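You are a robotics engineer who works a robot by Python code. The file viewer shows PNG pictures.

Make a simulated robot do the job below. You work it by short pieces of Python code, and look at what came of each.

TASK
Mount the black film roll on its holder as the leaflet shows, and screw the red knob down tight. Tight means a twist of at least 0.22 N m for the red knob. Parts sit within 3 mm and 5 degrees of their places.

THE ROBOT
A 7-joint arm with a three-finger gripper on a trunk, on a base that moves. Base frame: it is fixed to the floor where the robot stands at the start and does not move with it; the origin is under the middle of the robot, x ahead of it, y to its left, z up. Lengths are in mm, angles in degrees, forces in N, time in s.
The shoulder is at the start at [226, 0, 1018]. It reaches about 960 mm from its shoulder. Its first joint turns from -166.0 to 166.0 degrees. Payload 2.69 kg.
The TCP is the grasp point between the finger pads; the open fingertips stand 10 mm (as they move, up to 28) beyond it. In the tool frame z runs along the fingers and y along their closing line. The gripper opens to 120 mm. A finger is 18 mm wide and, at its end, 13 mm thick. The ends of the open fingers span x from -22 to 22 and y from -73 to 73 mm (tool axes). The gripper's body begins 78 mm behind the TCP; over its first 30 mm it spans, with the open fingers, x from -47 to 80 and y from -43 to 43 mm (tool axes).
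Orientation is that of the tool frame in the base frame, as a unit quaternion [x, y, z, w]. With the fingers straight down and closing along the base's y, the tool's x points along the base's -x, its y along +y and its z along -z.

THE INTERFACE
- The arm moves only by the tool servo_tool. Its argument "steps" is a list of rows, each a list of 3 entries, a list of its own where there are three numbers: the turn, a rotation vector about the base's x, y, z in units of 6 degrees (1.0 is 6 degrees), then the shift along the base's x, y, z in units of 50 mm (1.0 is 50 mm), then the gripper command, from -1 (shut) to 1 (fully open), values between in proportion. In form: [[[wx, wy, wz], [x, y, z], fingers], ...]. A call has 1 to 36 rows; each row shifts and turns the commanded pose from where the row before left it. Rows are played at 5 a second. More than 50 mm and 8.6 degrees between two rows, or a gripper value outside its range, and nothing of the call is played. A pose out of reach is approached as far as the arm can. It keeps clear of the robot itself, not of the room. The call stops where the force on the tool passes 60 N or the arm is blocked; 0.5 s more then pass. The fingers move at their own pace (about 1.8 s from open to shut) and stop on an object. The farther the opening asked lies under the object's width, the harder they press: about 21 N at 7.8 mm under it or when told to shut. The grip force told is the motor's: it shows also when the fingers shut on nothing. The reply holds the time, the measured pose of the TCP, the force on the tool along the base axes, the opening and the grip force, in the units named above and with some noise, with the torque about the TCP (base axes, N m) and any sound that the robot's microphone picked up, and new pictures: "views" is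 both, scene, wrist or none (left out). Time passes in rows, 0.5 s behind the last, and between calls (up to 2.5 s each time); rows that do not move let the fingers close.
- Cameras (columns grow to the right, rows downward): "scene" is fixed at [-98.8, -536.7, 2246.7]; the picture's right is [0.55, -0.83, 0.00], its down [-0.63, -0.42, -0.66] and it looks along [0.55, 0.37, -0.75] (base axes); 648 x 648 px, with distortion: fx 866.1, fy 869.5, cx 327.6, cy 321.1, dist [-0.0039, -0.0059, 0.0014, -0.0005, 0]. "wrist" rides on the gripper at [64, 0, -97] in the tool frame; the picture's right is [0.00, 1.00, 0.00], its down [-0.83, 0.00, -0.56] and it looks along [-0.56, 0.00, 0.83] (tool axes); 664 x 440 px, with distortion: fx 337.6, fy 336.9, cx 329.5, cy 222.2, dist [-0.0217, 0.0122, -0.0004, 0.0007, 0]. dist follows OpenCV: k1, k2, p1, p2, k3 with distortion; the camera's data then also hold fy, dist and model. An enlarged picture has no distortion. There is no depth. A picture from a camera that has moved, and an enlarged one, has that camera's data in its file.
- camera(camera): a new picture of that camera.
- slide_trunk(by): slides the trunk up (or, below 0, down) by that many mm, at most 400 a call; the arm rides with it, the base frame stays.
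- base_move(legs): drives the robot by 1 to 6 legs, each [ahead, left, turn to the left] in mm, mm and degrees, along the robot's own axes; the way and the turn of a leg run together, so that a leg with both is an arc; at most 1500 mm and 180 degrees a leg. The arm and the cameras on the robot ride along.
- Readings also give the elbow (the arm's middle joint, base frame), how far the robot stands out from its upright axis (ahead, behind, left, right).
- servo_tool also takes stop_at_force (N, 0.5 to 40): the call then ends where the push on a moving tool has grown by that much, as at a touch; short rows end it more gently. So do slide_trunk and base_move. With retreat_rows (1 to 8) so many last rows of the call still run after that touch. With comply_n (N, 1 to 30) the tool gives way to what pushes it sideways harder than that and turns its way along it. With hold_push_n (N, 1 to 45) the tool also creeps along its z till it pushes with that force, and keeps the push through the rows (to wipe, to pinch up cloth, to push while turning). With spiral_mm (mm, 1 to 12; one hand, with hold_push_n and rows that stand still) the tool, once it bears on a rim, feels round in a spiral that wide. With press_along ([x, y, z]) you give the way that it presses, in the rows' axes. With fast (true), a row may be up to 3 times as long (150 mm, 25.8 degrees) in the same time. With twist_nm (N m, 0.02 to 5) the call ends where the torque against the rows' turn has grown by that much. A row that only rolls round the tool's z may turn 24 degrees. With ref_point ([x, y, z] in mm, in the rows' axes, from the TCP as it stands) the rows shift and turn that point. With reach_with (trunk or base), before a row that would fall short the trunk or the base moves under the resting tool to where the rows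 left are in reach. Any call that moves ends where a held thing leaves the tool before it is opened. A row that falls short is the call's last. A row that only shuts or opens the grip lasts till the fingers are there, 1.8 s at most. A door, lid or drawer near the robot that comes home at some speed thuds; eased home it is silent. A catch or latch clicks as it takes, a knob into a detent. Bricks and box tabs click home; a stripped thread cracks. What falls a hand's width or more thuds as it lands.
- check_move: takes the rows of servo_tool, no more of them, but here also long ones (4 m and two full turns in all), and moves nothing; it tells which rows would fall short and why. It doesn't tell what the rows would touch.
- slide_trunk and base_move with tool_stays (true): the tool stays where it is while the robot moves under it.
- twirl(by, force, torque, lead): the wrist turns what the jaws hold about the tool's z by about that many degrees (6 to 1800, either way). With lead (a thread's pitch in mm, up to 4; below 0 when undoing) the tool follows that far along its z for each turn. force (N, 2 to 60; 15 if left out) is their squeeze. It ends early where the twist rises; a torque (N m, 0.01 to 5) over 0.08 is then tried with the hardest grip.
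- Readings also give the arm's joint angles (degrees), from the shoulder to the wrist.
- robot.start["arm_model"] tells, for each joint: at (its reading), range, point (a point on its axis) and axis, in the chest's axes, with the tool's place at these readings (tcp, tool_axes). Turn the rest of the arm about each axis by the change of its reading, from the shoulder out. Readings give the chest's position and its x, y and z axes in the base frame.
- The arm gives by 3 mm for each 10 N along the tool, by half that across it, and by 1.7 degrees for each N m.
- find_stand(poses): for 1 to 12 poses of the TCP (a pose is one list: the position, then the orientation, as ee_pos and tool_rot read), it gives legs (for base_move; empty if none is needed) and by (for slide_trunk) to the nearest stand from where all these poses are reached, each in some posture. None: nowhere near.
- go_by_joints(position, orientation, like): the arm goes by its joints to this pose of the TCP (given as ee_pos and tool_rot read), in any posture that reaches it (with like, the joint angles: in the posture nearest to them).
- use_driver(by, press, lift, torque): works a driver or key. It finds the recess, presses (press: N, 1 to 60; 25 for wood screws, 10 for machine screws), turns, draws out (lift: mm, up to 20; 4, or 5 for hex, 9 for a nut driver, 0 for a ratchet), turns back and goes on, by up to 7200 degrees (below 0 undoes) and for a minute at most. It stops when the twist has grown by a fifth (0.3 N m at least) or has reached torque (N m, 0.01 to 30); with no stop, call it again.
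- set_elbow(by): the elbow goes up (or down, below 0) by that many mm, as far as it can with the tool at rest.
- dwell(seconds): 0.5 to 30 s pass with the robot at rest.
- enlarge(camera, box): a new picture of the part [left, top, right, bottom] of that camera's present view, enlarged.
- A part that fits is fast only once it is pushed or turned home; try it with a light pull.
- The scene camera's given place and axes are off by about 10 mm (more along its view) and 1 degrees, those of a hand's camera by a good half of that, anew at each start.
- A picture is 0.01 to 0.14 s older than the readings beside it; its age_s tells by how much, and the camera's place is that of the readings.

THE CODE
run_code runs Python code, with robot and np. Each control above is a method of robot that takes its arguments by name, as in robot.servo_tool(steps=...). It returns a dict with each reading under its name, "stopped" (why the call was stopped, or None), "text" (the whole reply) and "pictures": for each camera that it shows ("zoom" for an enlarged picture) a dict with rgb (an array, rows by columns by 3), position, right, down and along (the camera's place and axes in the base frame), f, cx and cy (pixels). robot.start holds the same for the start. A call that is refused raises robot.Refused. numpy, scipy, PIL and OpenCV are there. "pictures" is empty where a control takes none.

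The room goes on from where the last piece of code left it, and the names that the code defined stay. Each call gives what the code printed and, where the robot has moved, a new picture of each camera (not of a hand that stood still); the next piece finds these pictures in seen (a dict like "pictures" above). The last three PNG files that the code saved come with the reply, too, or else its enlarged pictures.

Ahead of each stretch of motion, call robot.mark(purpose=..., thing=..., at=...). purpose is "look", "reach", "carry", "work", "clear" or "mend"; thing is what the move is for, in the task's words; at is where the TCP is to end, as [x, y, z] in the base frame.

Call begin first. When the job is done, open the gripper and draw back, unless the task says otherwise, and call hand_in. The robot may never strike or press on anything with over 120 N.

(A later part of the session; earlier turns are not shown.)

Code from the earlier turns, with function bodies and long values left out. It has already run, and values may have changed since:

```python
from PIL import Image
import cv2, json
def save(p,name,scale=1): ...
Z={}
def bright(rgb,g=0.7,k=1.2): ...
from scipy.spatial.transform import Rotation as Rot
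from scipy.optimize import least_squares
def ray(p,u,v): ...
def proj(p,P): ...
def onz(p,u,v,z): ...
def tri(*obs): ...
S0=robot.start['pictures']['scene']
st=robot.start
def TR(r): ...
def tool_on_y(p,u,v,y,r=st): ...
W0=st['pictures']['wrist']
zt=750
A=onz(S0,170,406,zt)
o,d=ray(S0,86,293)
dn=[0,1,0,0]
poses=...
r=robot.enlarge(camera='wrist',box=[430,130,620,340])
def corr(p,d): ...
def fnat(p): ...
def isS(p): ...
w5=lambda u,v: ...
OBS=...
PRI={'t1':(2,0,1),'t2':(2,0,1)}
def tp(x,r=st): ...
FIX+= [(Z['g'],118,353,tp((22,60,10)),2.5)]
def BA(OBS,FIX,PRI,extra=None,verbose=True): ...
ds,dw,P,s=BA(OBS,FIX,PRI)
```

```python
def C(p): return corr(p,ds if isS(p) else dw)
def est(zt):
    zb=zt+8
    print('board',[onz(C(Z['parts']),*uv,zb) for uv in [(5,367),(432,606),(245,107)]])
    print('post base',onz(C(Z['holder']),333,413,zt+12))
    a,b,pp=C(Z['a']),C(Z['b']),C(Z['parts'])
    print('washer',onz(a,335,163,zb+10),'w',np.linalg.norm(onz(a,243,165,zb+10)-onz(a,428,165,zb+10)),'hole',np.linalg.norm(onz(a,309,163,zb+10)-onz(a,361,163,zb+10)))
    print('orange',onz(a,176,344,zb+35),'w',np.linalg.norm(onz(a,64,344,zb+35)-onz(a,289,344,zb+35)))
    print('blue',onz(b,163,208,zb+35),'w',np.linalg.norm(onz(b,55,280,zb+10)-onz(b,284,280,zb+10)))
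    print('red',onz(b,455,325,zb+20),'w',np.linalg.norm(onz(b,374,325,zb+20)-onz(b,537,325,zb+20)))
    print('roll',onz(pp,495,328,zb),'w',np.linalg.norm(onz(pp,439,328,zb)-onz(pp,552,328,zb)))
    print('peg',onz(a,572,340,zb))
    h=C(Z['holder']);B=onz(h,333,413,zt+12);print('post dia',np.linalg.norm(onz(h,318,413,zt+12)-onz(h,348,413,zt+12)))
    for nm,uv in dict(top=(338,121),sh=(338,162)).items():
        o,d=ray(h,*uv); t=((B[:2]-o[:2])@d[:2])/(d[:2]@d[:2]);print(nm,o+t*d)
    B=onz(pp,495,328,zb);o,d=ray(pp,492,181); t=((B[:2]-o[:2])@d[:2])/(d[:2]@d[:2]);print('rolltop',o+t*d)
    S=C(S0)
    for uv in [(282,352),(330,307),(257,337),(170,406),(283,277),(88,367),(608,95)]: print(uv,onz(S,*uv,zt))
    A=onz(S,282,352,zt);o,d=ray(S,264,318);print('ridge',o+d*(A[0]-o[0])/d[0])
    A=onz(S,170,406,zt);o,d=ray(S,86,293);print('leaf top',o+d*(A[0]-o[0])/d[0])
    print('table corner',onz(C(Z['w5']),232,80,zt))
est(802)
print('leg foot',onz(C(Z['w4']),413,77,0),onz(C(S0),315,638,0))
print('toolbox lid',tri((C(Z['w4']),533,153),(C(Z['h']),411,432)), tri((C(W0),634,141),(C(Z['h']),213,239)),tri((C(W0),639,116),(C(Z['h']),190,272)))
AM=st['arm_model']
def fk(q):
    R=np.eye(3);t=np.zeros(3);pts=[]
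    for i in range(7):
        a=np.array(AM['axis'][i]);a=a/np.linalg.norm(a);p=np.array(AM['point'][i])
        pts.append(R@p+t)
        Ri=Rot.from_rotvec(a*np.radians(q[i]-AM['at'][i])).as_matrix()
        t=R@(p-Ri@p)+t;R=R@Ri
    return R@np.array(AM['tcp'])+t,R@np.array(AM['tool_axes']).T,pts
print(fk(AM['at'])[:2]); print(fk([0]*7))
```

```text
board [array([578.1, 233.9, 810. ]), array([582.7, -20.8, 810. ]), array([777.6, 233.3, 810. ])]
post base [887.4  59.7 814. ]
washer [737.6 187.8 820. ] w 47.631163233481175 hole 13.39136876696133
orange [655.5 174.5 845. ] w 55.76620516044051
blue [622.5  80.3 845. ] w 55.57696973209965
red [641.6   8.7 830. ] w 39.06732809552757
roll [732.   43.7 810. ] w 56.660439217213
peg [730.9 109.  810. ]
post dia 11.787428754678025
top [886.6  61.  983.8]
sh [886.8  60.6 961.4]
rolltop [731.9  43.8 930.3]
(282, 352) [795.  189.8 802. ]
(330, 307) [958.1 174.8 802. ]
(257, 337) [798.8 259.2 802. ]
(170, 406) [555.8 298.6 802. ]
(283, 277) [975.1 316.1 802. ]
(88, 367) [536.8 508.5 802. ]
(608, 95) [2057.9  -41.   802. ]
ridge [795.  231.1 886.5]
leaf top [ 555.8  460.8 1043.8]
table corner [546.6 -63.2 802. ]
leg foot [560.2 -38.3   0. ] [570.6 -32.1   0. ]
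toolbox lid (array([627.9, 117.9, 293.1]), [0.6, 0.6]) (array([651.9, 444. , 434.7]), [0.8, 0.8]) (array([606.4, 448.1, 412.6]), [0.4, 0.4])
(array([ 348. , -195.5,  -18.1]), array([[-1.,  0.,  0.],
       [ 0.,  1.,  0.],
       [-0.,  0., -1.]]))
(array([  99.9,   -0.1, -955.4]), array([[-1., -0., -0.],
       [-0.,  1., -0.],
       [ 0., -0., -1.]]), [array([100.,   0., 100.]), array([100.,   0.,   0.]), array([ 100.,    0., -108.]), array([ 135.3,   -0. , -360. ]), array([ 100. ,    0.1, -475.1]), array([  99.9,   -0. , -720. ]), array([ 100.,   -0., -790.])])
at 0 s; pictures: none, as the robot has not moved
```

```python
poses=[[738,188,835]+dn,[622,80,848]+dn,[732,44,915]+dn,[887,60,1115]+dn,[887,60,905]+dn,[642,9,840]+dn,[655,175,855]+dn]
print(robot.find_stand(poses=poses)['text'])
lo,hi=np.array(AM['range']).T
def ik(pos,R,chest,q0,w=0.02):
    def f(q):
        p,Rq,_=fk(q);return np.r_[p+chest-pos,300*Rot.from_matrix(Rq@R.T).as_rotvec(),w*(q-q0)]
    s=least_squares(f,np.clip(q0,lo+.5,hi-.5),bounds=(lo,hi));return s.x,np.linalg.norm(s.fun[:6])
RD=Rot.from_quat(dn).as_matrix()
for adv in (100,130,160):
    print('adv',adv);q=np.array(AM['at'])
    for ps in poses:
        q,e=ik(np.array(ps[:3],float),RD,np.array([126+adv,0,1018.]),q);print(ps[:3],q.round(0),round(e,1),fk(q)[2][3]+[126+adv,0,1018])
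```

```text
legs: [[150.0, -75.0, 0.0]]
by: 0.0
adv 100
[738, 188, 835] [ 32.  89. -81. 113. -88.  99. -98.] 0.0 [ 651.1 -158.6 1014.5]
[622, 80, 848] [ 54.  87. -76. 140. -81. 102. -93.] 0.0 [ 567.6 -268.9 1005.5]
[732, 44, 915] [  52.   91.  -70.  118.  -79.  107. -111.] 0.0 [ 574.7 -261.9 1038.7]
[887, 60, 1115] [  29.  117.  -75.   61.  -72.  115. -140.] 0.0 [ 620.5 -123.  1188.3]
[887, 60, 905] [  37.  100.  -83.   85.  -80.   98. -131.] 0.0 [ 628.3 -186.7 1086. ]
[642, 9, 840] [  68.   95.  -81.  138.  -80.   93. -109.] 0.0 [ 492.3 -319.4 1052.6]
[655, 175, 855] [ 37.  99. -82. 128. -78.  90. -88.] 0.0 [ 630.1 -185.6 1080.6]
adv 130
[738, 188, 835] [ 33.  89. -81. 118. -87.  98. -94.] 0.0 [ 678.2 -164.4 1015.7]
[622, 80, 848] [ 54.  87. -75. 145. -80. 101. -89.] 0.0 [ 593.8 -272.3 1006.8]
[732, 44, 915] [  54.   91.  -68.  124.  -77.  107. -108.] 0.0 [ 595.3 -270.7 1036.1]
[887, 60, 1115] [  33.  116.  -71.   70.  -70.  115. -134.] 0.0 [ 639.8 -147.4 1187.1]
[887, 60, 905] [  41.  100.  -81.   93.  -80.   98. -127.] 0.0 [ 647.  -204.5 1083.6]
[642, 9, 840] [  70.   94.  -79.  144.  -79.   93. -106.] 0.0 [ 509.3 -326.3 1047.6]
[655, 175, 855] [ 37.  99. -81. 133. -77.  90. -84.] 0.0 [ 659.4 -186.5 1081.1]
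adv 160
[738, 188, 835] [ 33.  89. -81. 124. -86.  98. -89.] 0.0 [ 706.1 -168.4 1018.1]
[622, 80, 848] [ 53.  86. -74. 147. -77. 103. -85.] 11.5 [ 629.7 -266.7 1000. ]
[732, 44, 915] [  55.   89.  -66.  129.  -75.  109. -104.] 0.0 [ 619.7 -276.  1024.8]
[887, 60, 1115] [  37.  116.  -68.   78.  -67.  115. -129.] 0.0 [ 659.1 -167.6 1185.8]
[887, 60, 905] [  44.   99.  -80.   99.  -79.   98. -123.] 0.0 [ 665.9 -220.1 1081.6]
[642, 9, 840] [  71.   92.  -78.  147.  -78.   96. -104.] 7.6 [ 533.2 -329.9 1036. ]
[655, 175, 855] [ 37.  98. -80. 137. -77.  91. -79.] 0.0 [ 691.7 -184.5 1076. ]
at 0 s; pictures: scene, wrist
```

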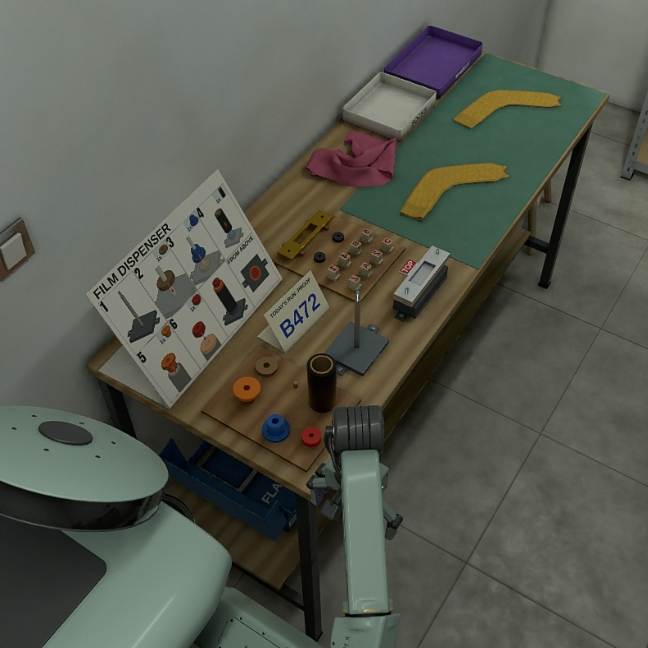

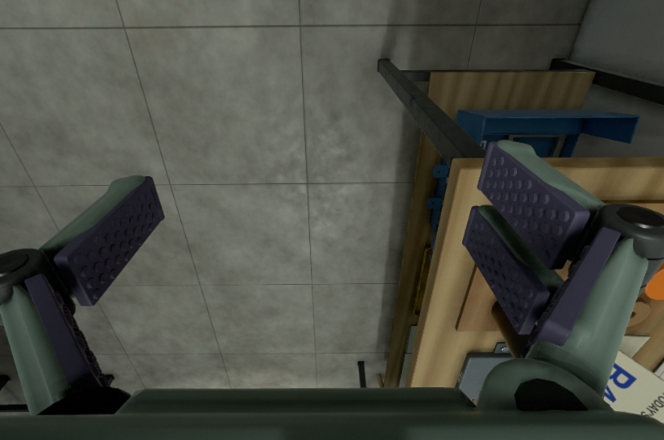

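```python
from scipy.interpolate import PchipInterpolator
last=st
def show(r):
    print({k:r[k] for k in ('stopped','clock','ee_pos','tool_rot','wrist_force','moment','finger_gap','grip_force','joint angles') if k in r})
def g(gap): return float(np.clip(gap/60-1,-1,1))
def yawR(a): return Rot.from_euler('z',a,degrees=True)*Rot.from_quat(dn)
def rows_to(wps,gap,rot=None,vmax=40,gap0=None,start=None,n=None,ease=True):
    p0=np.array(last['ee_pos'] if start is None else start,float)
    pts=np.vstack([p0]+[np.array(w,float) for w in wps])
    s=np.r_[0,np.cumsum(np.maximum(np.linalg.norm(np.diff(pts,axis=0),axis=1),1e-3))]
    f=PchipInterpolator(s,pts)
    rv=np.zeros(3) if rot is None else (rot*Rot.from_quat(last['tool_rot']).inv()).as_rotvec(degrees=True)
    k=n or max(1,int(np.ceil(s[-1]/vmax)))
    while True:
        t=np.linspace(0,1,k+1);w=np.ones(k)
        if ease and k>=4: w[0]=w[-1]=0.45; 
        if ease and k>=7: w[1]=w[-2]=0.85
        u=np.r_[0,np.cumsum(w)]/w.sum()
        d=np.diff(f(u*s[-1]),axis=0);du=np.diff(u)
        if n or (np.linalg.norm(d,axis=1).max()<=min(49,vmax*1.05) and np.linalg.norm(rv)*du.max()<8.4): break
        k+=1
    return [[(rv*du[i]/6).tolist(),(d[i]/50).tolist(),g(gap if gap0 is None else gap0+(gap-gap0)*u[i+1])] for i in range(k)]
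def servo(rows,**kw):
    global last
    last=robot.servo_tool(steps=rows,**kw);show(last);return last
PIC={}
robot.mark(purpose='reach',thing='brown washer',at=[738,188,836])
last=robot.base_move(legs=[[130,-40,0]]);print(last['text'])
PIC['s1']=last['pictures']['scene']
rows=rows_to([[655,10,1005]],72,rot=yawR(0),gap0=120)
print(robot.check_move(steps=rows)['text'])
r=servo(rows,views='both');PIC['A']=r['pictures']['wrist'];PIC['As']=r['pictures']['scene'];RA=r
```

```text
clock: 1.6
ee_pos: [603.6, -234.9, 1000.6]
tool_rot: [0.0, 1.0, 0.0, -0.001]
wrist_force: [-0.7, 1.0, 0.3]
moment: [-0.01, 0.0, -0.01]
finger_gap: 120.1
grip_force: 0.2
joint angles: [99.1, 94.5, -53.4, 127.2, -62.2, 115.2, -144.0]
elbow: [327.3, -395.7, 1065.9]
trunk travel left (down, up): [-595.0, 18.0]
robot x, y, heading: [129.0, -40.7, -0.1]
stands out: [526.0, 306.0, 306.0, 428.0]
chest position: [256.2, -39.0, 1017.6]
chest axes: [[1.0, 0.0, -0.0004], [0.0, 1.0, 0.0001], [0.0004, -0.0001, 1.0]]
every row is in reach
{'stopped': None, 'clock': 3.6, 'ee_pos': [655.9, 10.4, 1004.4], 'tool_rot': [0.002, 1.0, -0.002, 0.004], 'wrist_force': [0.1, 0.0, 0.6], 'moment': [0.0, -0.02, -0.03], 'finger_gap': 72.4, 'grip_force': 0.1, 'joint angles': [65.6, 114.4, -59.6, 128.7, -52.5, 95.9, -108.0]}
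at 4 s; pictures: scene, wrist
```

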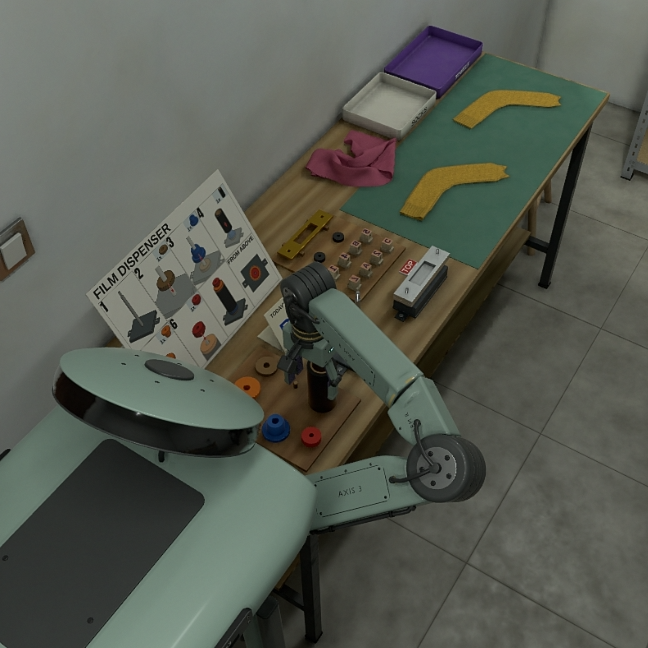

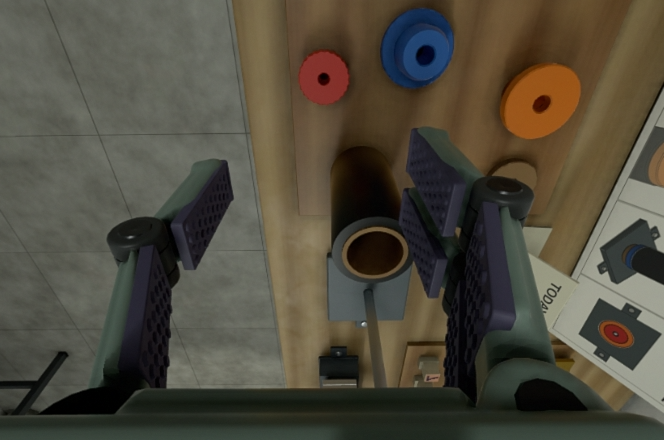

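```python
def zoom(cam,box,name,up=1.5,b=True):
    r=robot.enlarge(camera=cam,box=box);p=r['pictures']['zoom'];Z[name]=p
    im=bright(p['rgb']) if b else p['rgb']
    if up!=1:
        p=dict(p);im=cv2.resize(im,None,fx=up,fy=up,interpolation=cv2.INTER_CUBIC)
        p['f']*=up;p['cx']=(p['cx']+.5)*up-.5;p['cy']=(p['cy']+.5)*up-.5;p['rgb']=im;Z[name]=p
    Image.fromarray(im).save(name+'.png');return p
zoom('wrist',[285,0,465,120],'A1');zoom('wrist',[450,45,630,235],'A2');zoom('wrist',[280,195,460,375],'A3')
print(RA['text'])
```

```text
clock: 3.6
ee_pos: [655.9, 10.4, 1004.4]
tool_rot: [0.002, 1.0, -0.002, 0.004]
wrist_force: [0.1, 0.0, 0.6]
moment: [0.0, -0.02, -0.03]
finger_gap: 72.4
grip_force: 0.1
joint angles: [65.6, 114.4, -59.6, 128.7, -52.5, 95.9, -108.0]
elbow: [516.5, -317.9, 1179.6]
joints allow a turn about the tool's z of: [30.0, -70.0]
trunk travel left (down, up): [-595.0, 18.0]
robot x, y, heading: [129.5, -40.9, -0.1]
stands out: [572.0, 306.0, 306.0, 346.0]
chest position: [256.4, -39.2, 1017.2]
chest axes: [[1.0, -0.0001, 0.0], [0.0001, 1.0, 0.0001], [0.0, -0.0001, 1.0]]
at 4 s; pictures: A1.png, A2.png, A3.png
```

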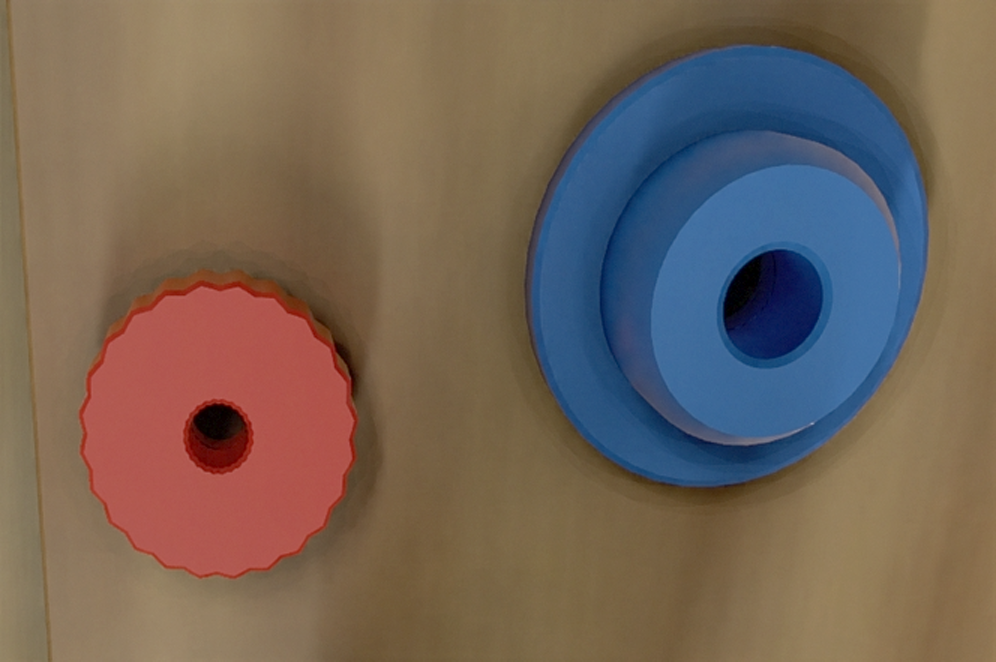

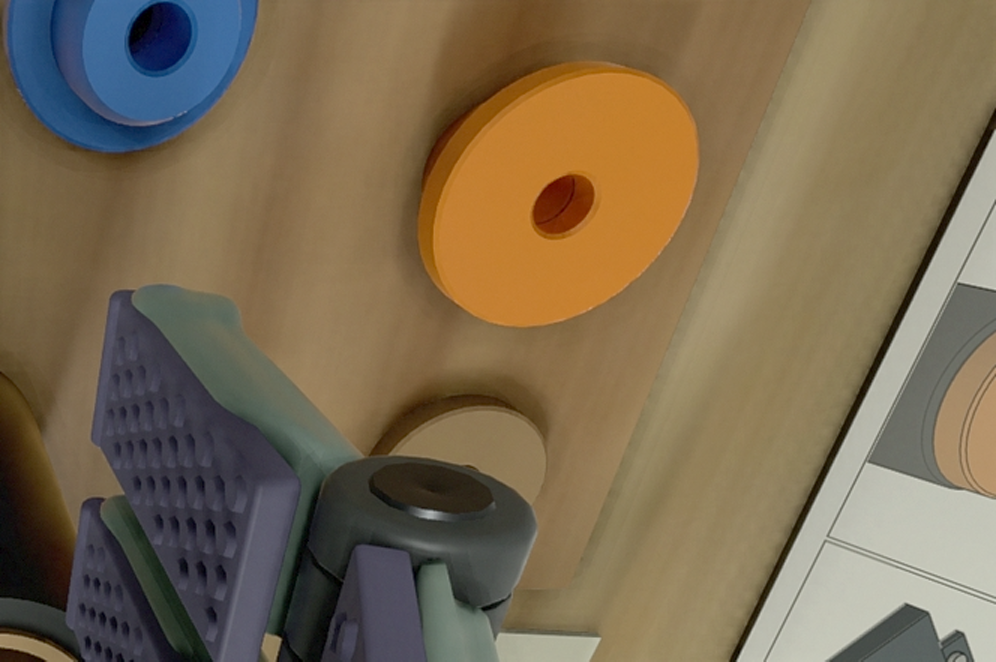

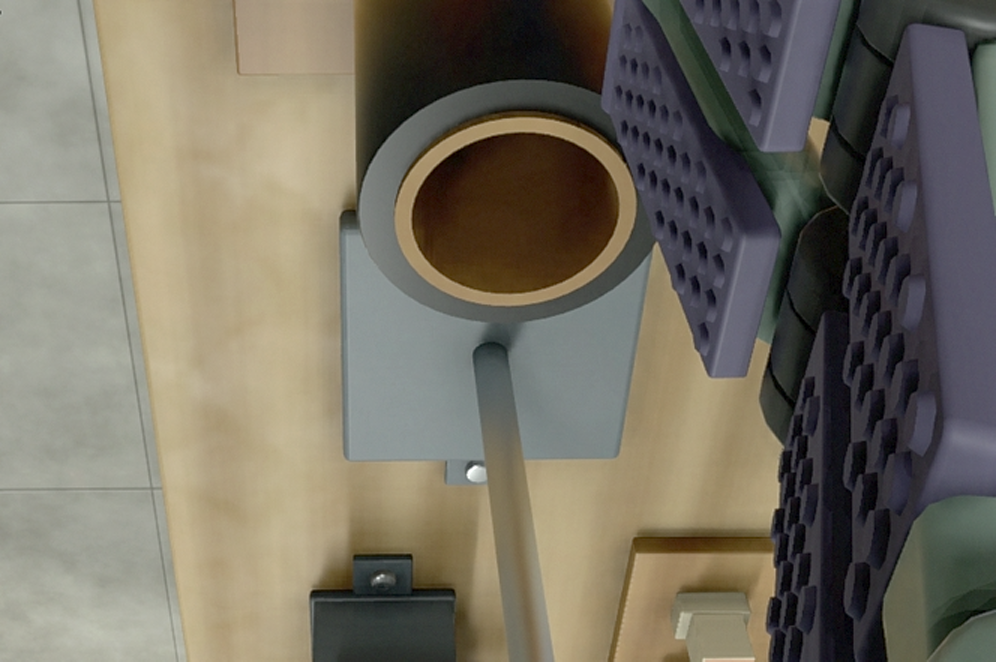

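```python
OBS['red']=[(Z['A1'],218,436),(Z['b'],455,325)]
OBS['blue']=[(Z['A1'],774,305),(Z['b'],163.5,208.5)]
OBS['orange']=[(Z['A2'],565,206),(Z['a'],176,344)]
OBS['roll']=[(Z['A3'],515,213),(Z['parts'],492,181)]
OBS['bcorner'].append((Z['A3'],239,74))
OBS['postb']=[(Z['A3'],490,356),(Z['holder'],333,413)]
OBS['bolt2']=[(Z['A3'],476,473),(Z['holder'],419,312)]
OBS['sign'].append((Z['A2'],600,637))
ds,dw,P,s=BA(OBS,FIX,PRI);print(s.fun)
def tool_on_y(p,u,v,y,r):
    p0,R0=TR(r);o,d=ray(C(p),u,v);o=R0.T@(o-p0);d=R0.T@d;return o+d*(y-o[1])/d[1]
for uv in [(111,292),(91,439),(83,499)]: print(tool_on_y(Z['A2'],*uv,36.2,RA))
for uv in [(227,160),(234,199)]: print(tool_on_y(PIC['A'],*uv,-36.2,RA))
```

```text
cost 11.943011250191102 ds [ -7.28  -1.06 -16.94  -0.72   0.01   0.62] dw [ 5.61  3.88 -2.61  0.23 -0.05  0.5 ] sd [0.96 0.82 1.31 0.26 0.27 0.16]
bolt [828.   59.5 802.9] [2.6 1.6 3.3]
bcorner [785.2 -19.2 804.7] [1.5 1.2 2.2]
washer [743.4 190.  815.5] [2.4 2.  3.6]
sign [806.9 258.8 800.5] [2.4 1.9 4. ]
t1 [ 970.4 -270.     0. ] [6.2 5.4 1. ]
t2 [1472.  -267.9   -0. ] [8.4 5.8 1. ]
red [646.1   9.5 826.1] [1.3 1.  2.7]
blue [628.   82.3 840. ] [1.2 1.1 3.2]
orange [662.7 177.6 838.9] [1.5 2.3 3.9]
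roll [737.3  43.9 927.4] [2.8 0.9 3.6]
postb [894.2  59.  810.4] [3.2 1.3 3.6]
bolt2 [959.7  58.2 805.7] [3.3 1.3 3.4]
[-0.7 -0.1 -0.8 -0.7  0.   0.6  1.1  0.8 -0.3  0.4 -0.1  0.8  0.3 -0.1
  0.5  0.   0.1 -0.4  0.  -0.7 -0.2 -0.  -0.6  0.8 -1.3  0.6 -0.1 -0.1
  0.9 -0.2  0.4 -0.2  0.2  0.1  0.1  0.1  0.  -0.2 -0.  -0.1 -0.  -0.
 -0.   0.  -0.   0.  -0.1  0.  -0.2 -0.   0.   0.   0.   0.   0.   0.
  0.   0.1 -0.3 -0.3 -0.2 -0.7  0.3  0.3  0.3  0.7  0.  -0.1  0.1 -0.1
  0.1  0.   0.1  0.  -0.1  0.2  0.1  0.3 -0.2  0.1]
[19.6 36.2 31.5]
[ 1.  36.2 31.7]
[-7.3 36.2 31.8]
[ 10.4 -36.2  22.4]
[ -7.  -36.2  22.3]
at 4 s; pictures: none, as the robot has not moved
```

```python
rows=rows_to([[712,125,985],[740,183,935],[743,190,885]],72,rot=yawR(0))
print(robot.check_move(steps=rows)['text'])
r=servo(rows,views='both');PIC['B']=r['pictures']['wrist'];RB=r
zoom('wrist',[220,40,430,260],'B1');zoom('wrist',[0,100,300,420],'B2');
print(proj(C(PIC['B']),np.array([P[k] for k in ('washer','orange','postb','roll')])))
```

```text
every row is in reach
{'stopped': None, 'clock': 6.0, 'ee_pos': [742.5, 187.6, 885.1], 'tool_rot': [-0.001, 1.0, 0.001, -0.002], 'wrist_force': [-0.4, 0.2, 0.6], 'moment': [0.01, 0.0, -0.02], 'finger_gap': 72.4, 'grip_force': 0.1, 'joint angles': [27.3, 104.4, -84.1, 112.0, -74.2, 89.8, -94.7]}
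[[ 322.3  143.5]
 [ 282.   -61. ]
 [ 158.4  326.5]
 [-347.8  292.3]]
at 6 s; pictures: scene, wrist, B1.png, B2.png
```

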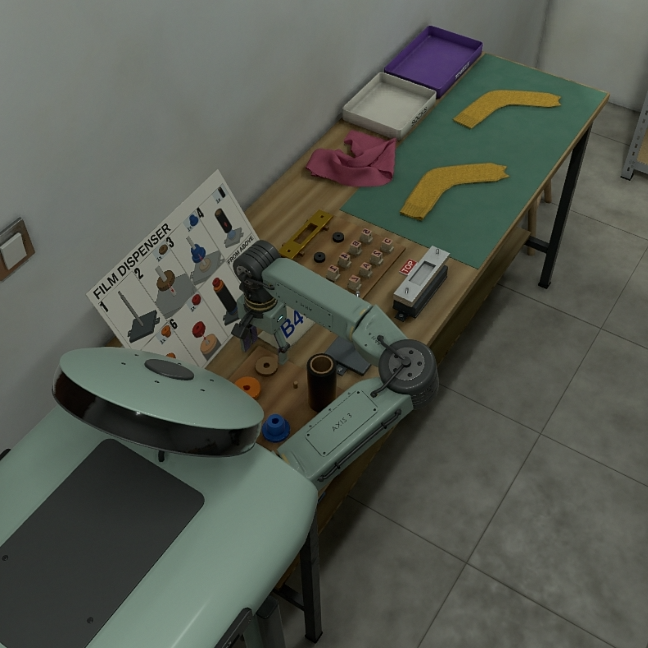

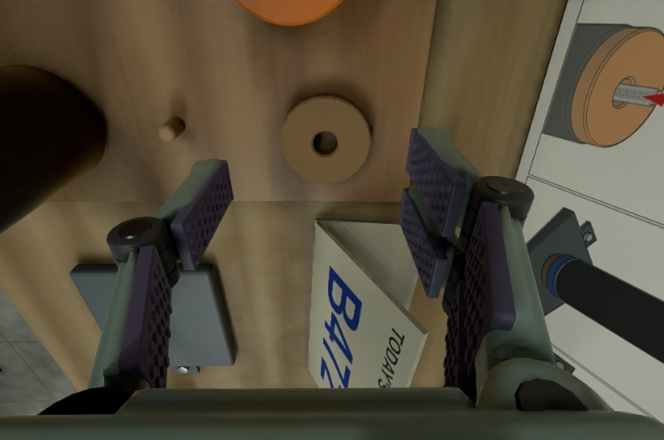

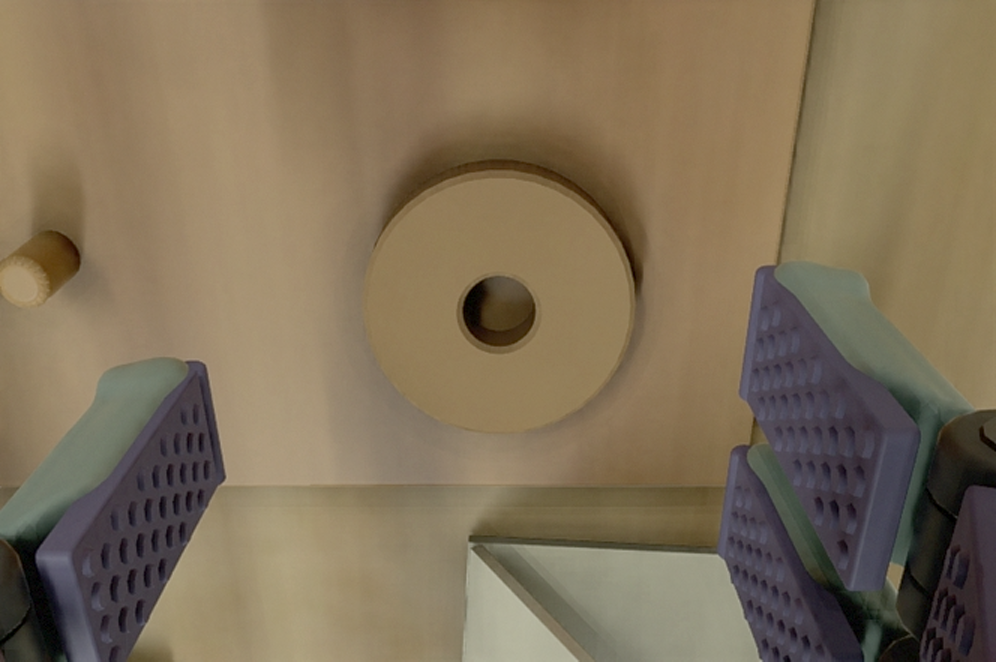

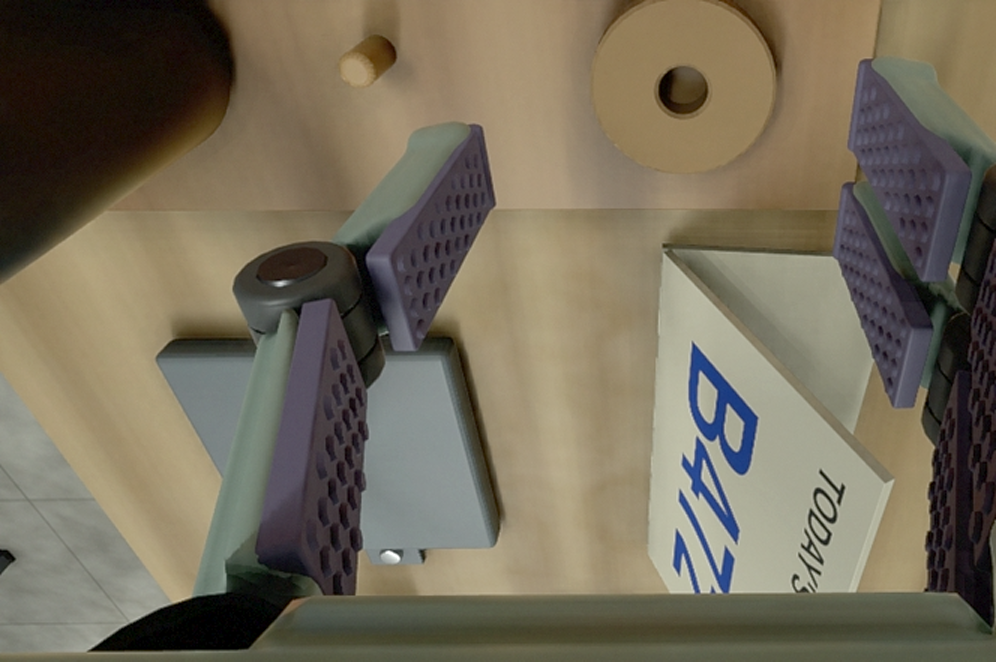

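```python
OBS['washer'].append((Z['B1'],499,313))
OBS['bolt2'].append((Z['B2'],390,557))
OBS['peg']=[(Z['B1'],20,280),(Z['a'],570,302)]
OBS['signf']=[(Z['B1'],469,541),(Z['a'],486,68)]
zoom('wrist',[380,170,480,270],'B3');
def extra(P,ds,dw):
    out=[]
    p0,R0=TR(RB);q=corr(Z['B1'],dw);T=[]
    for (u,v),x,y in [((757,268),22,1),((740,395),4,1),((732,447),-4,1),((719,553),-22,1),((205,363),9,-1),((226,479),-9,-1)]:
        o,d=ray(q,u,v);o=R0.T@(o-p0);d=R0.T@d;X=o+d*(x-o[0])/d[0];T.append(X)
    T=np.array(T);extra.T=T
    return np.r_[(T[:,2]-T[:,2].mean())/1.0,(T[:4,1].mean()+T[4:,1].mean())/0.5,(T[:4,1].mean()-T[4:,1].mean()-72.8)/1.0]
ds,dw,P,s=BA(OBS,FIX,PRI,extra);print(s.fun);print(extra.T)
```

```text
cost 21.660679117615285 ds [ -2.12  -0.77 -21.03  -0.72  -0.17   0.75] dw [ 4.52  4.07 -3.92  0.39  0.1   0.56] sd [0.54 0.69 0.98 0.2  0.18 0.13]
bolt [826.5  59.6 803.6] [2.2 1.4 2.5]
bcorner [783.7 -19.3 805.4] [1.1 0.8 1.7]
washer [742.7 190.9 816. ] [0.8 0.4 1.9]
sign [805.3 258.9 801.8] [1.7 1.4 2.7]
t1 [ 966.7 -268.     0. ] [4.8 4.1 1. ]
t2 [1467.7 -265.9   -0. ] [6.7 4.1 1. ]
red [644.8   9.2 826.7] [0.9 0.7 2.5]
blue [626.7  82.2 840.6] [0.9 0.9 2.9]
orange [661.6 178.  839.3] [1.3 2.1 3.6]
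roll [735.9  43.3 928.7] [2.5 0.7 3.3]
postb [892.9  58.9 810.8] [2.7 1.  3.2]
bolt2 [960.6  58.8 804.2] [1.3 0.8 1.5]
peg [734.8 110.7 821.3] [0.7 0.8 1.6]
signf [801.8 183.7 798.6] [1.6 0.4 2.4]
[-0.2 -0.1 -1.1 -0.7 -0.2  0.8  0.9  0.8 -0.5  0.7  0.2  0.9  0.3 -0.1
  0.4  0.  -0.  -0.3 -0.1 -0.8 -0.2 -0.1 -0.7  0.7 -1.4  0.1 -0.  -0.1
 -0.3 -0.   1.1 -0.   0.7 -0.2  0.1  0.2 -0.   0.1  0.  -0.4  0.3 -0.2
  0.  -0.   0.1 -0.1  0.3 -0.1  0.  -0.   0.1  0.   0.1  0.   0.1  0.2
  0.   0.   0.   0.1 -0.2 -0.3 -0.2 -0.6  1.   0.5  0.9  0.2 -0.4 -0.5
 -0.1  0.4 -1.2  1.3 -0.  -0.1  0.2 -0.4  0.1  0.2  0.1  0.1  0.2  0.1
  0.2  0.1  0.8  0.4  1.   0.4 -0.2 -0.3 -0.8  0.1  0.  -0.1  0.3  0.5
  0.4 -0.1]
[[ 22.   36.3  23.9]
 [  4.   36.5  24.8]
 [ -4.   36.4  24.7]
 [-22.   36.5  24.6]
 [  9.  -36.2  25. ]
 [ -9.  -36.3  25.1]]
at 6 s; pictures: B3.png
```

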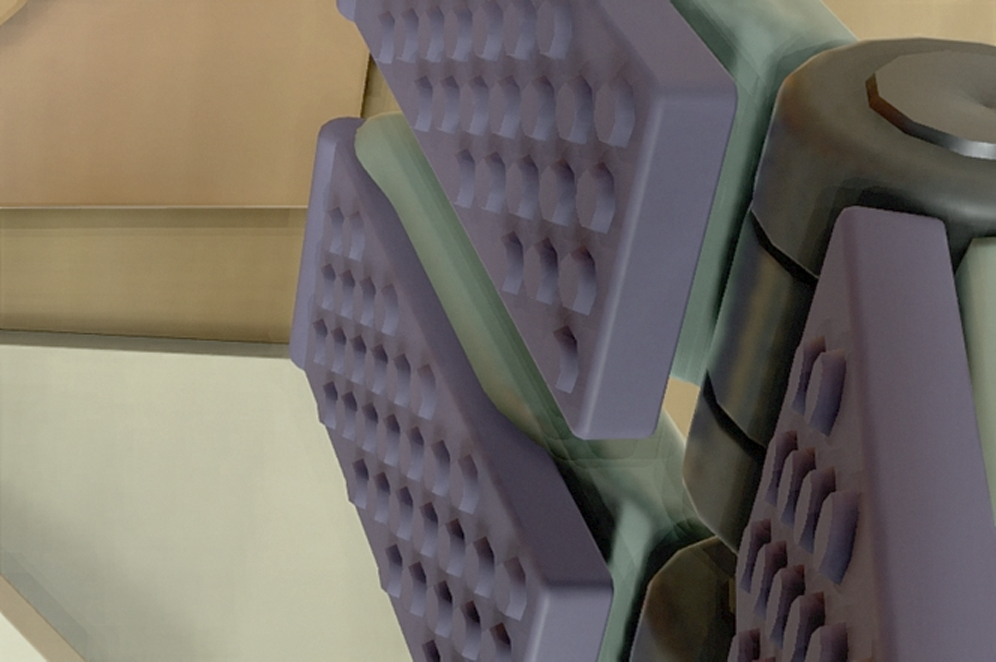

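```python
rows=rows_to([[742.7,190.9,860],[742.7,190.9,836]],64,gap0=72,rot=yawR(0),vmax=18)
r=servo(rows,views='wrist');PIC['B4']=r['pictures']['wrist'];RB4=r
zoom('wrist',[200,110,460,300],'B4')
print(proj(C(Z['B4']),P['washer']))
```

```text
{'stopped': None, 'clock': 7.0, 'ee_pos': [743.6, 192.8, 834.5], 'tool_rot': [-0.002, 1.0, 0.001, -0.002], 'wrist_force': [0.5, -0.2, -0.5], 'moment': [-0.01, 0.0, 0.01], 'finger_gap': 63.5, 'grip_force': 0.0, 'joint angles': [26.3, 101.1, -89.4, 113.2, -79.3, 86.2, -93.6]}
[[439.7 263.4]]
at 7 s; pictures: scene, wrist, B4.png
```

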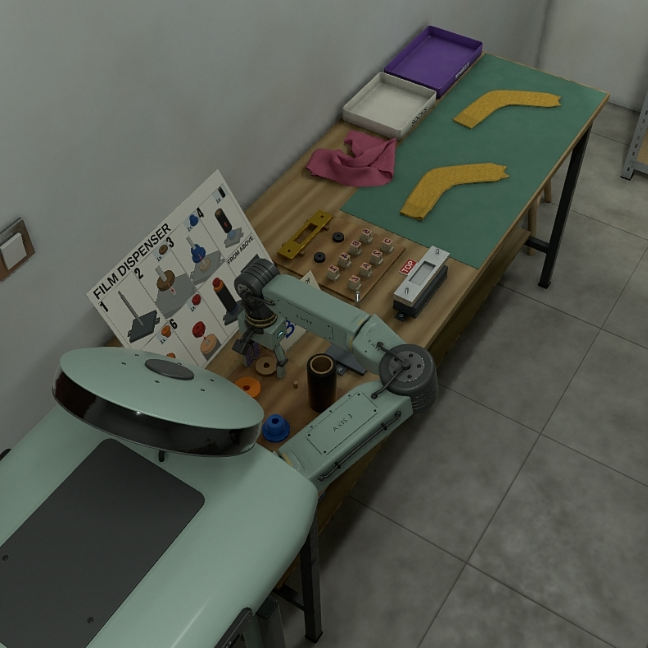

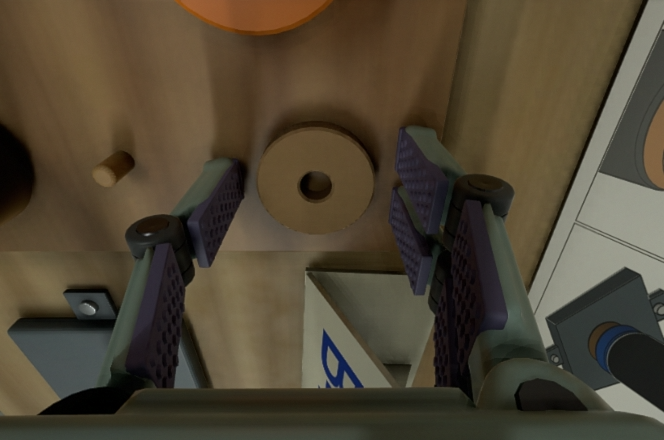

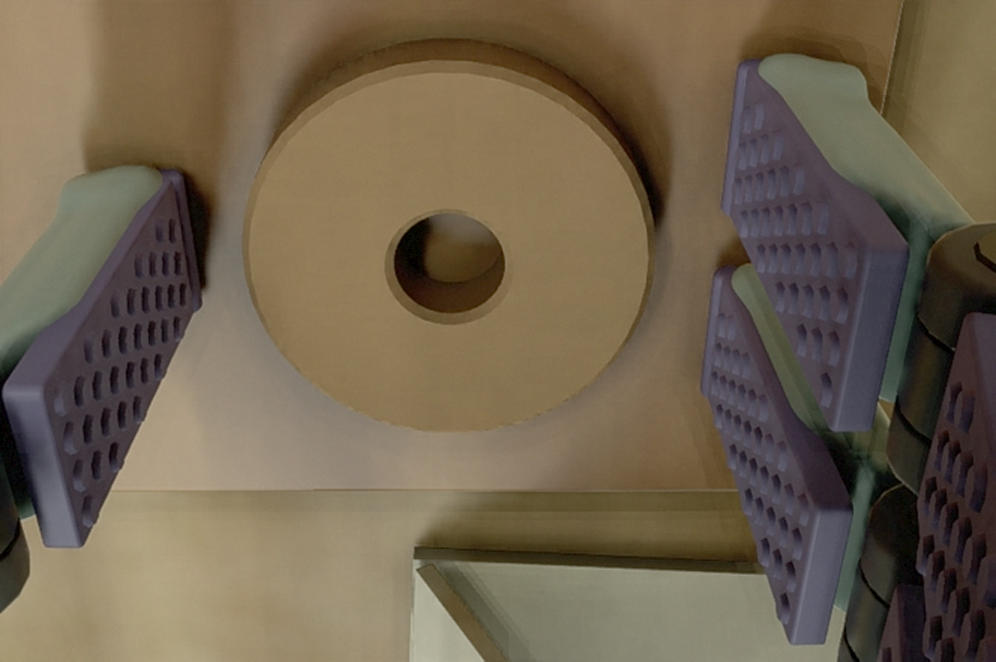

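```python
rr=robot.camera(camera='wrist');print(rr['text']);print(rr['pictures']['wrist']['position'],Z['B4']['position'],PIC['B4']['position'],Z['B1']['position'],PIC['B']['position'])
OBS['washer'].append((Z['B4'],448.5,267))
OBS['signf'].append((Z['B4'],414,560))
OBS['bolt'].append((PIC['B4'],87,309))
ds,dw,P,s=BA(OBS,FIX,PRI,extra)
def circ_fit(p,pts,z):
    X=np.array([onz(C(p),u,v,z)[:2] for u,v in pts]);s=least_squares(lambda c:np.linalg.norm(X-c[:2],axis=1)-c[2],np.r_[X.mean(0),10]);return s.x,np.abs(s.fun).max()
zt=P['washer'][2]
print(circ_fit(Z['B4'],[(448,60),(244,245),(655,245),(450,432)],zt-1),circ_fit(Z['B4'],[(448,209),(385,266),(512,266),(448,325)],zt))
for z in (804,806,808): print(z,circ_fit(Z['B4'],[(448,39),(350,62),(560,68)],z+.5),onz(C(Z['B4']),448,39,z+.5),onz(C(Z['B4']),300,490,z),onz(C(Z['B1']),500,486,z),onz(C(Z['A3']),300,74,z))
```

```text
taken
[679.7 192.  932.2] [679.7 192.  932.2] [679.7 192.  932.2] [678.9 187.2 982. ] [678.9 187.2 982. ]
cost 46.489079588474 ds [  9.33   2.49 -15.03  -0.62  -0.58   1.09] dw [ 3.17  4.48 -3.87  0.61  0.61  0.82] sd [0.42 0.64 0.98 0.15 0.13 0.11]
bolt [824.9  61.5 804.7] [0.9 0.7 1.2]
bcorner [782.1 -17.4 806.2] [1.  0.6 1.5]
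washer [741.2 191.7 819.5] [0.7 0.3 1.5]
sign [802.3 258.6 806.4] [1.4 1.3 2. ]
t1 [ 961.9 -257.8    0. ] [3.9 3.3 1. ]
t2 [1460.  -255.6   -0.1] [5.5 3.3 1. ]
red [643.8  10.7 828.3] [0.9 0.6 2.5]
blue [625.8  83.1 842.8] [0.8 0.9 2.9]
orange [660.5 178.8 841.8] [1.2 2.1 3.5]
roll [734.4  43.6 930.1] [2.4 0.7 3.2]
postb [890.9  60.6 811.5] [2.7 0.9 3. ]
bolt2 [958.7  60.7 803.7] [1.2 0.7 1.4]
peg [733.9 112.2 822.8] [0.7 0.6 1.5]
signf [798.7 184.9 803.3] [1.2 0.3 1.7]
(array([741.4, 192.1,  23.3]), np.float64(0.04335305874129247)) (array([741.5, 191.9,   7.3]), np.float64(0.07286332117777228))
804 (array([746. , 192.1,  26.1]), np.float64(3.0589220045840193e-10)) [719.9 192.  804.5] [784.9 169.3 804. ] [784.2 191.3 804. ] [783.6   0.2 804. ]
806 (array([745. , 192.1,  25.7]), np.float64(3.0113511684248806e-10)) [719.3 192.1 806.5] [783.3 169.7 806. ] [783.1 191.3 806. ] [782.4   0.3 806. ]
808 (array([744. , 192.2,  25.3]), np.float64(2.964739564959018e-10)) [718.7 192.1 808.5] [781.8 170.1 808. ] [782.  191.3 808. ] [781.1   0.4 808. ]
at 7 s; pictures: none, as the robot has not moved
```

```python
r=servo([[[0,0,0],[0,-1.2/50,0.8/50],g(56)],[[0,0,0],[0,0,0],g(38)]])
print(r['text'])
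if 42<r['finger_gap']<50:
    robot.mark(purpose='carry',thing='brown washer',at=[893,59,910])
    rows=rows_to([[744,190,880],[765,155,975],[800,110,1020]],38,rot=yawR(0))
    r=servo(rows,views='both');PIC['C']=r['pictures']['wrist'];RC=r
    zoom('wrist',[200,110,460,300],'C1');zoom('wrist',[120,190,340,400],'C2')
```

```text
{'stopped': None, 'clock': 7.8, 'ee_pos': [742.8, 190.7, 836.1], 'tool_rot': [-0.002, 1.0, 0.0, -0.002], 'wrist_force': [0.5, -0.5, 0.8], 'moment': [-0.03, 0.01, -0.01], 'finger_gap': 46.4, 'grip_force': 16.9, 'joint angles': [26.6, 101.2, -89.2, 113.4, -79.1, 86.3, -93.6]}
clock: 7.8
ee_pos: [742.8, 190.7, 836.1]
tool_rot: [-0.002, 1.0, 0.0, -0.002]
wrist_force: [0.5, -0.5, 0.8]
moment: [-0.03, 0.01, -0.01]
finger_gap: 46.4
grip_force: 16.9
joint angles: [26.6, 101.2, -89.2, 113.4, -79.1, 86.3, -93.6]
elbow: [686.5, -165.4, 1090.0]
joints allow a turn about the tool's z of: [270.0, -80.0]
trunk travel left (down, up): [-595.0, 18.0]
robot x, y, heading: [130.1, -41.0, 0.1]
stands out: [660.0, 306.0, 306.0, 306.0]
chest position: [256.4, -39.1, 1017.7]
chest axes: [[1.0, 0.0, 0.0001], [0.0, 1.0, 0.0], [-0.0001, 0.0, 1.0]]
{'stopped': None, 'clock': 9.7, 'ee_pos': [800.0, 109.8, 1019.5], 'tool_rot': [0.003, 1.0, -0.001, 0.001], 'wrist_force': [-0.2, 0.4, 0.4], 'moment': [0.0, 0.0, 0.02], 'finger_gap': 46.4, 'grip_force': 16.8, 'joint angles': [34.9, 111.1, -72.2, 98.1, -66.0, 103.5, -110.3]}
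at 10 s; pictures: scene, wrist, C1.png, C2.png
```

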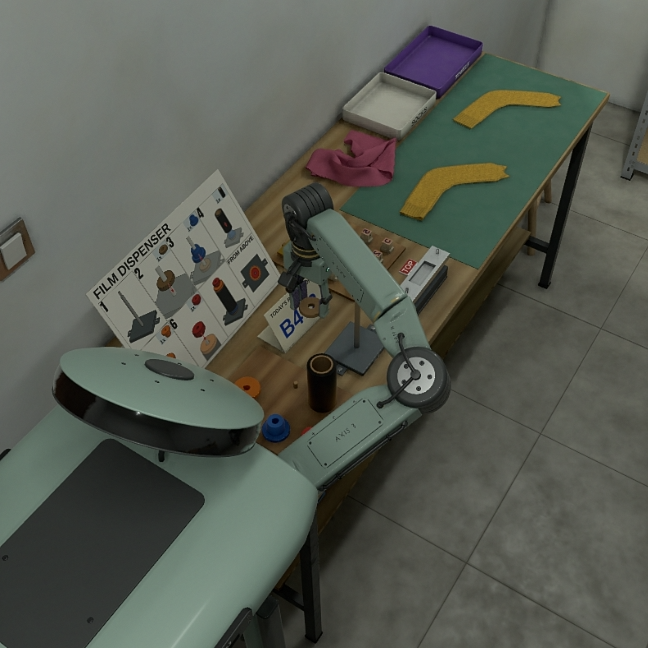

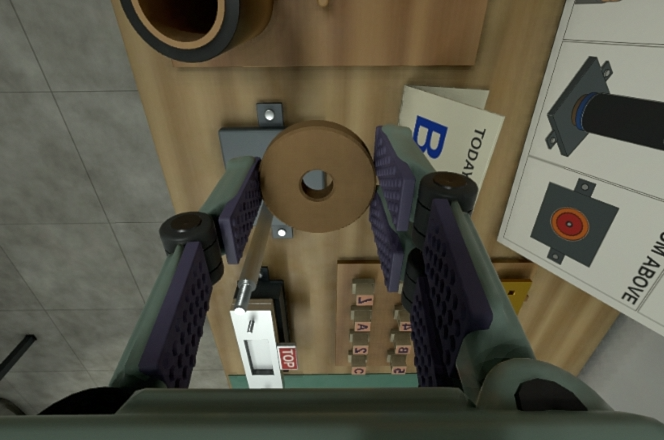

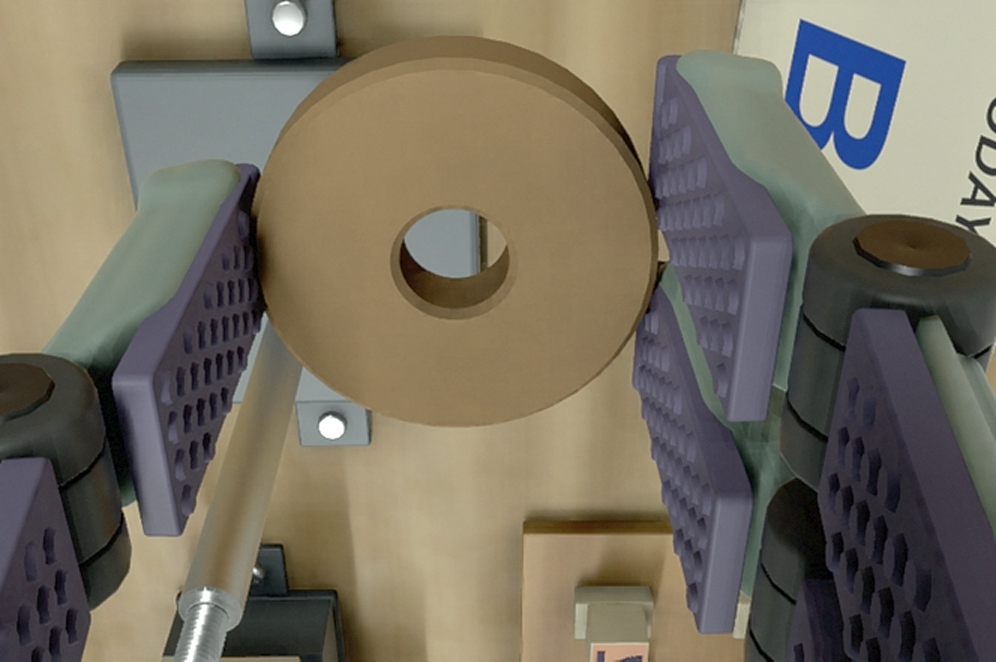

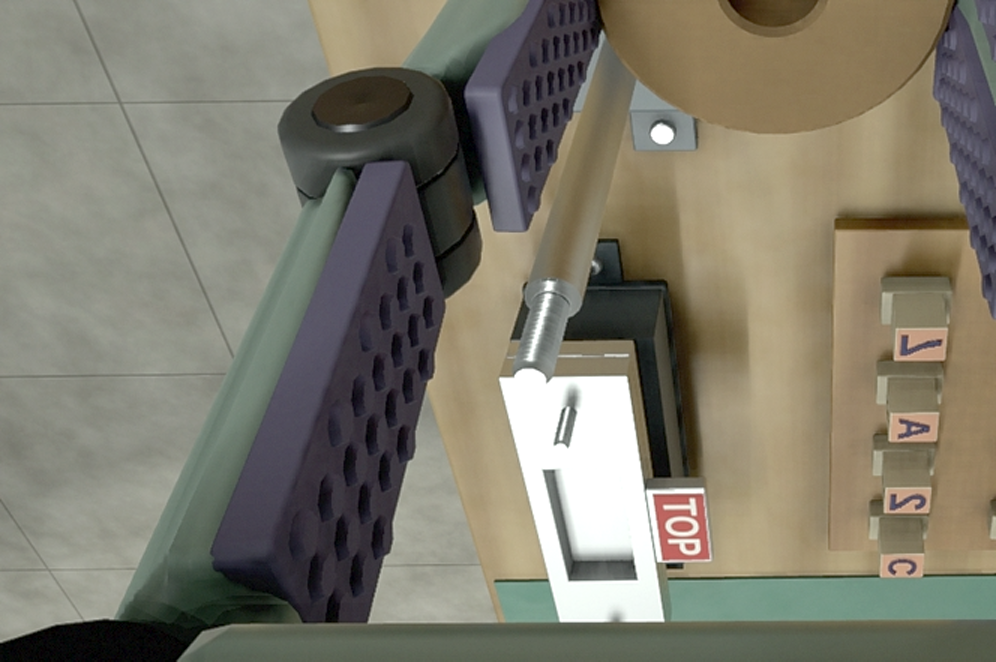

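```python
zoom('wrist',[205,260,285,330],'C3',b=False);zoom('scene',[275,245,385,355],'Cs');zoom('wrist',[110,0,330,140],'C4')
```

```text
at 10 s; pictures: C3.png, Cs.png, C4.png
```

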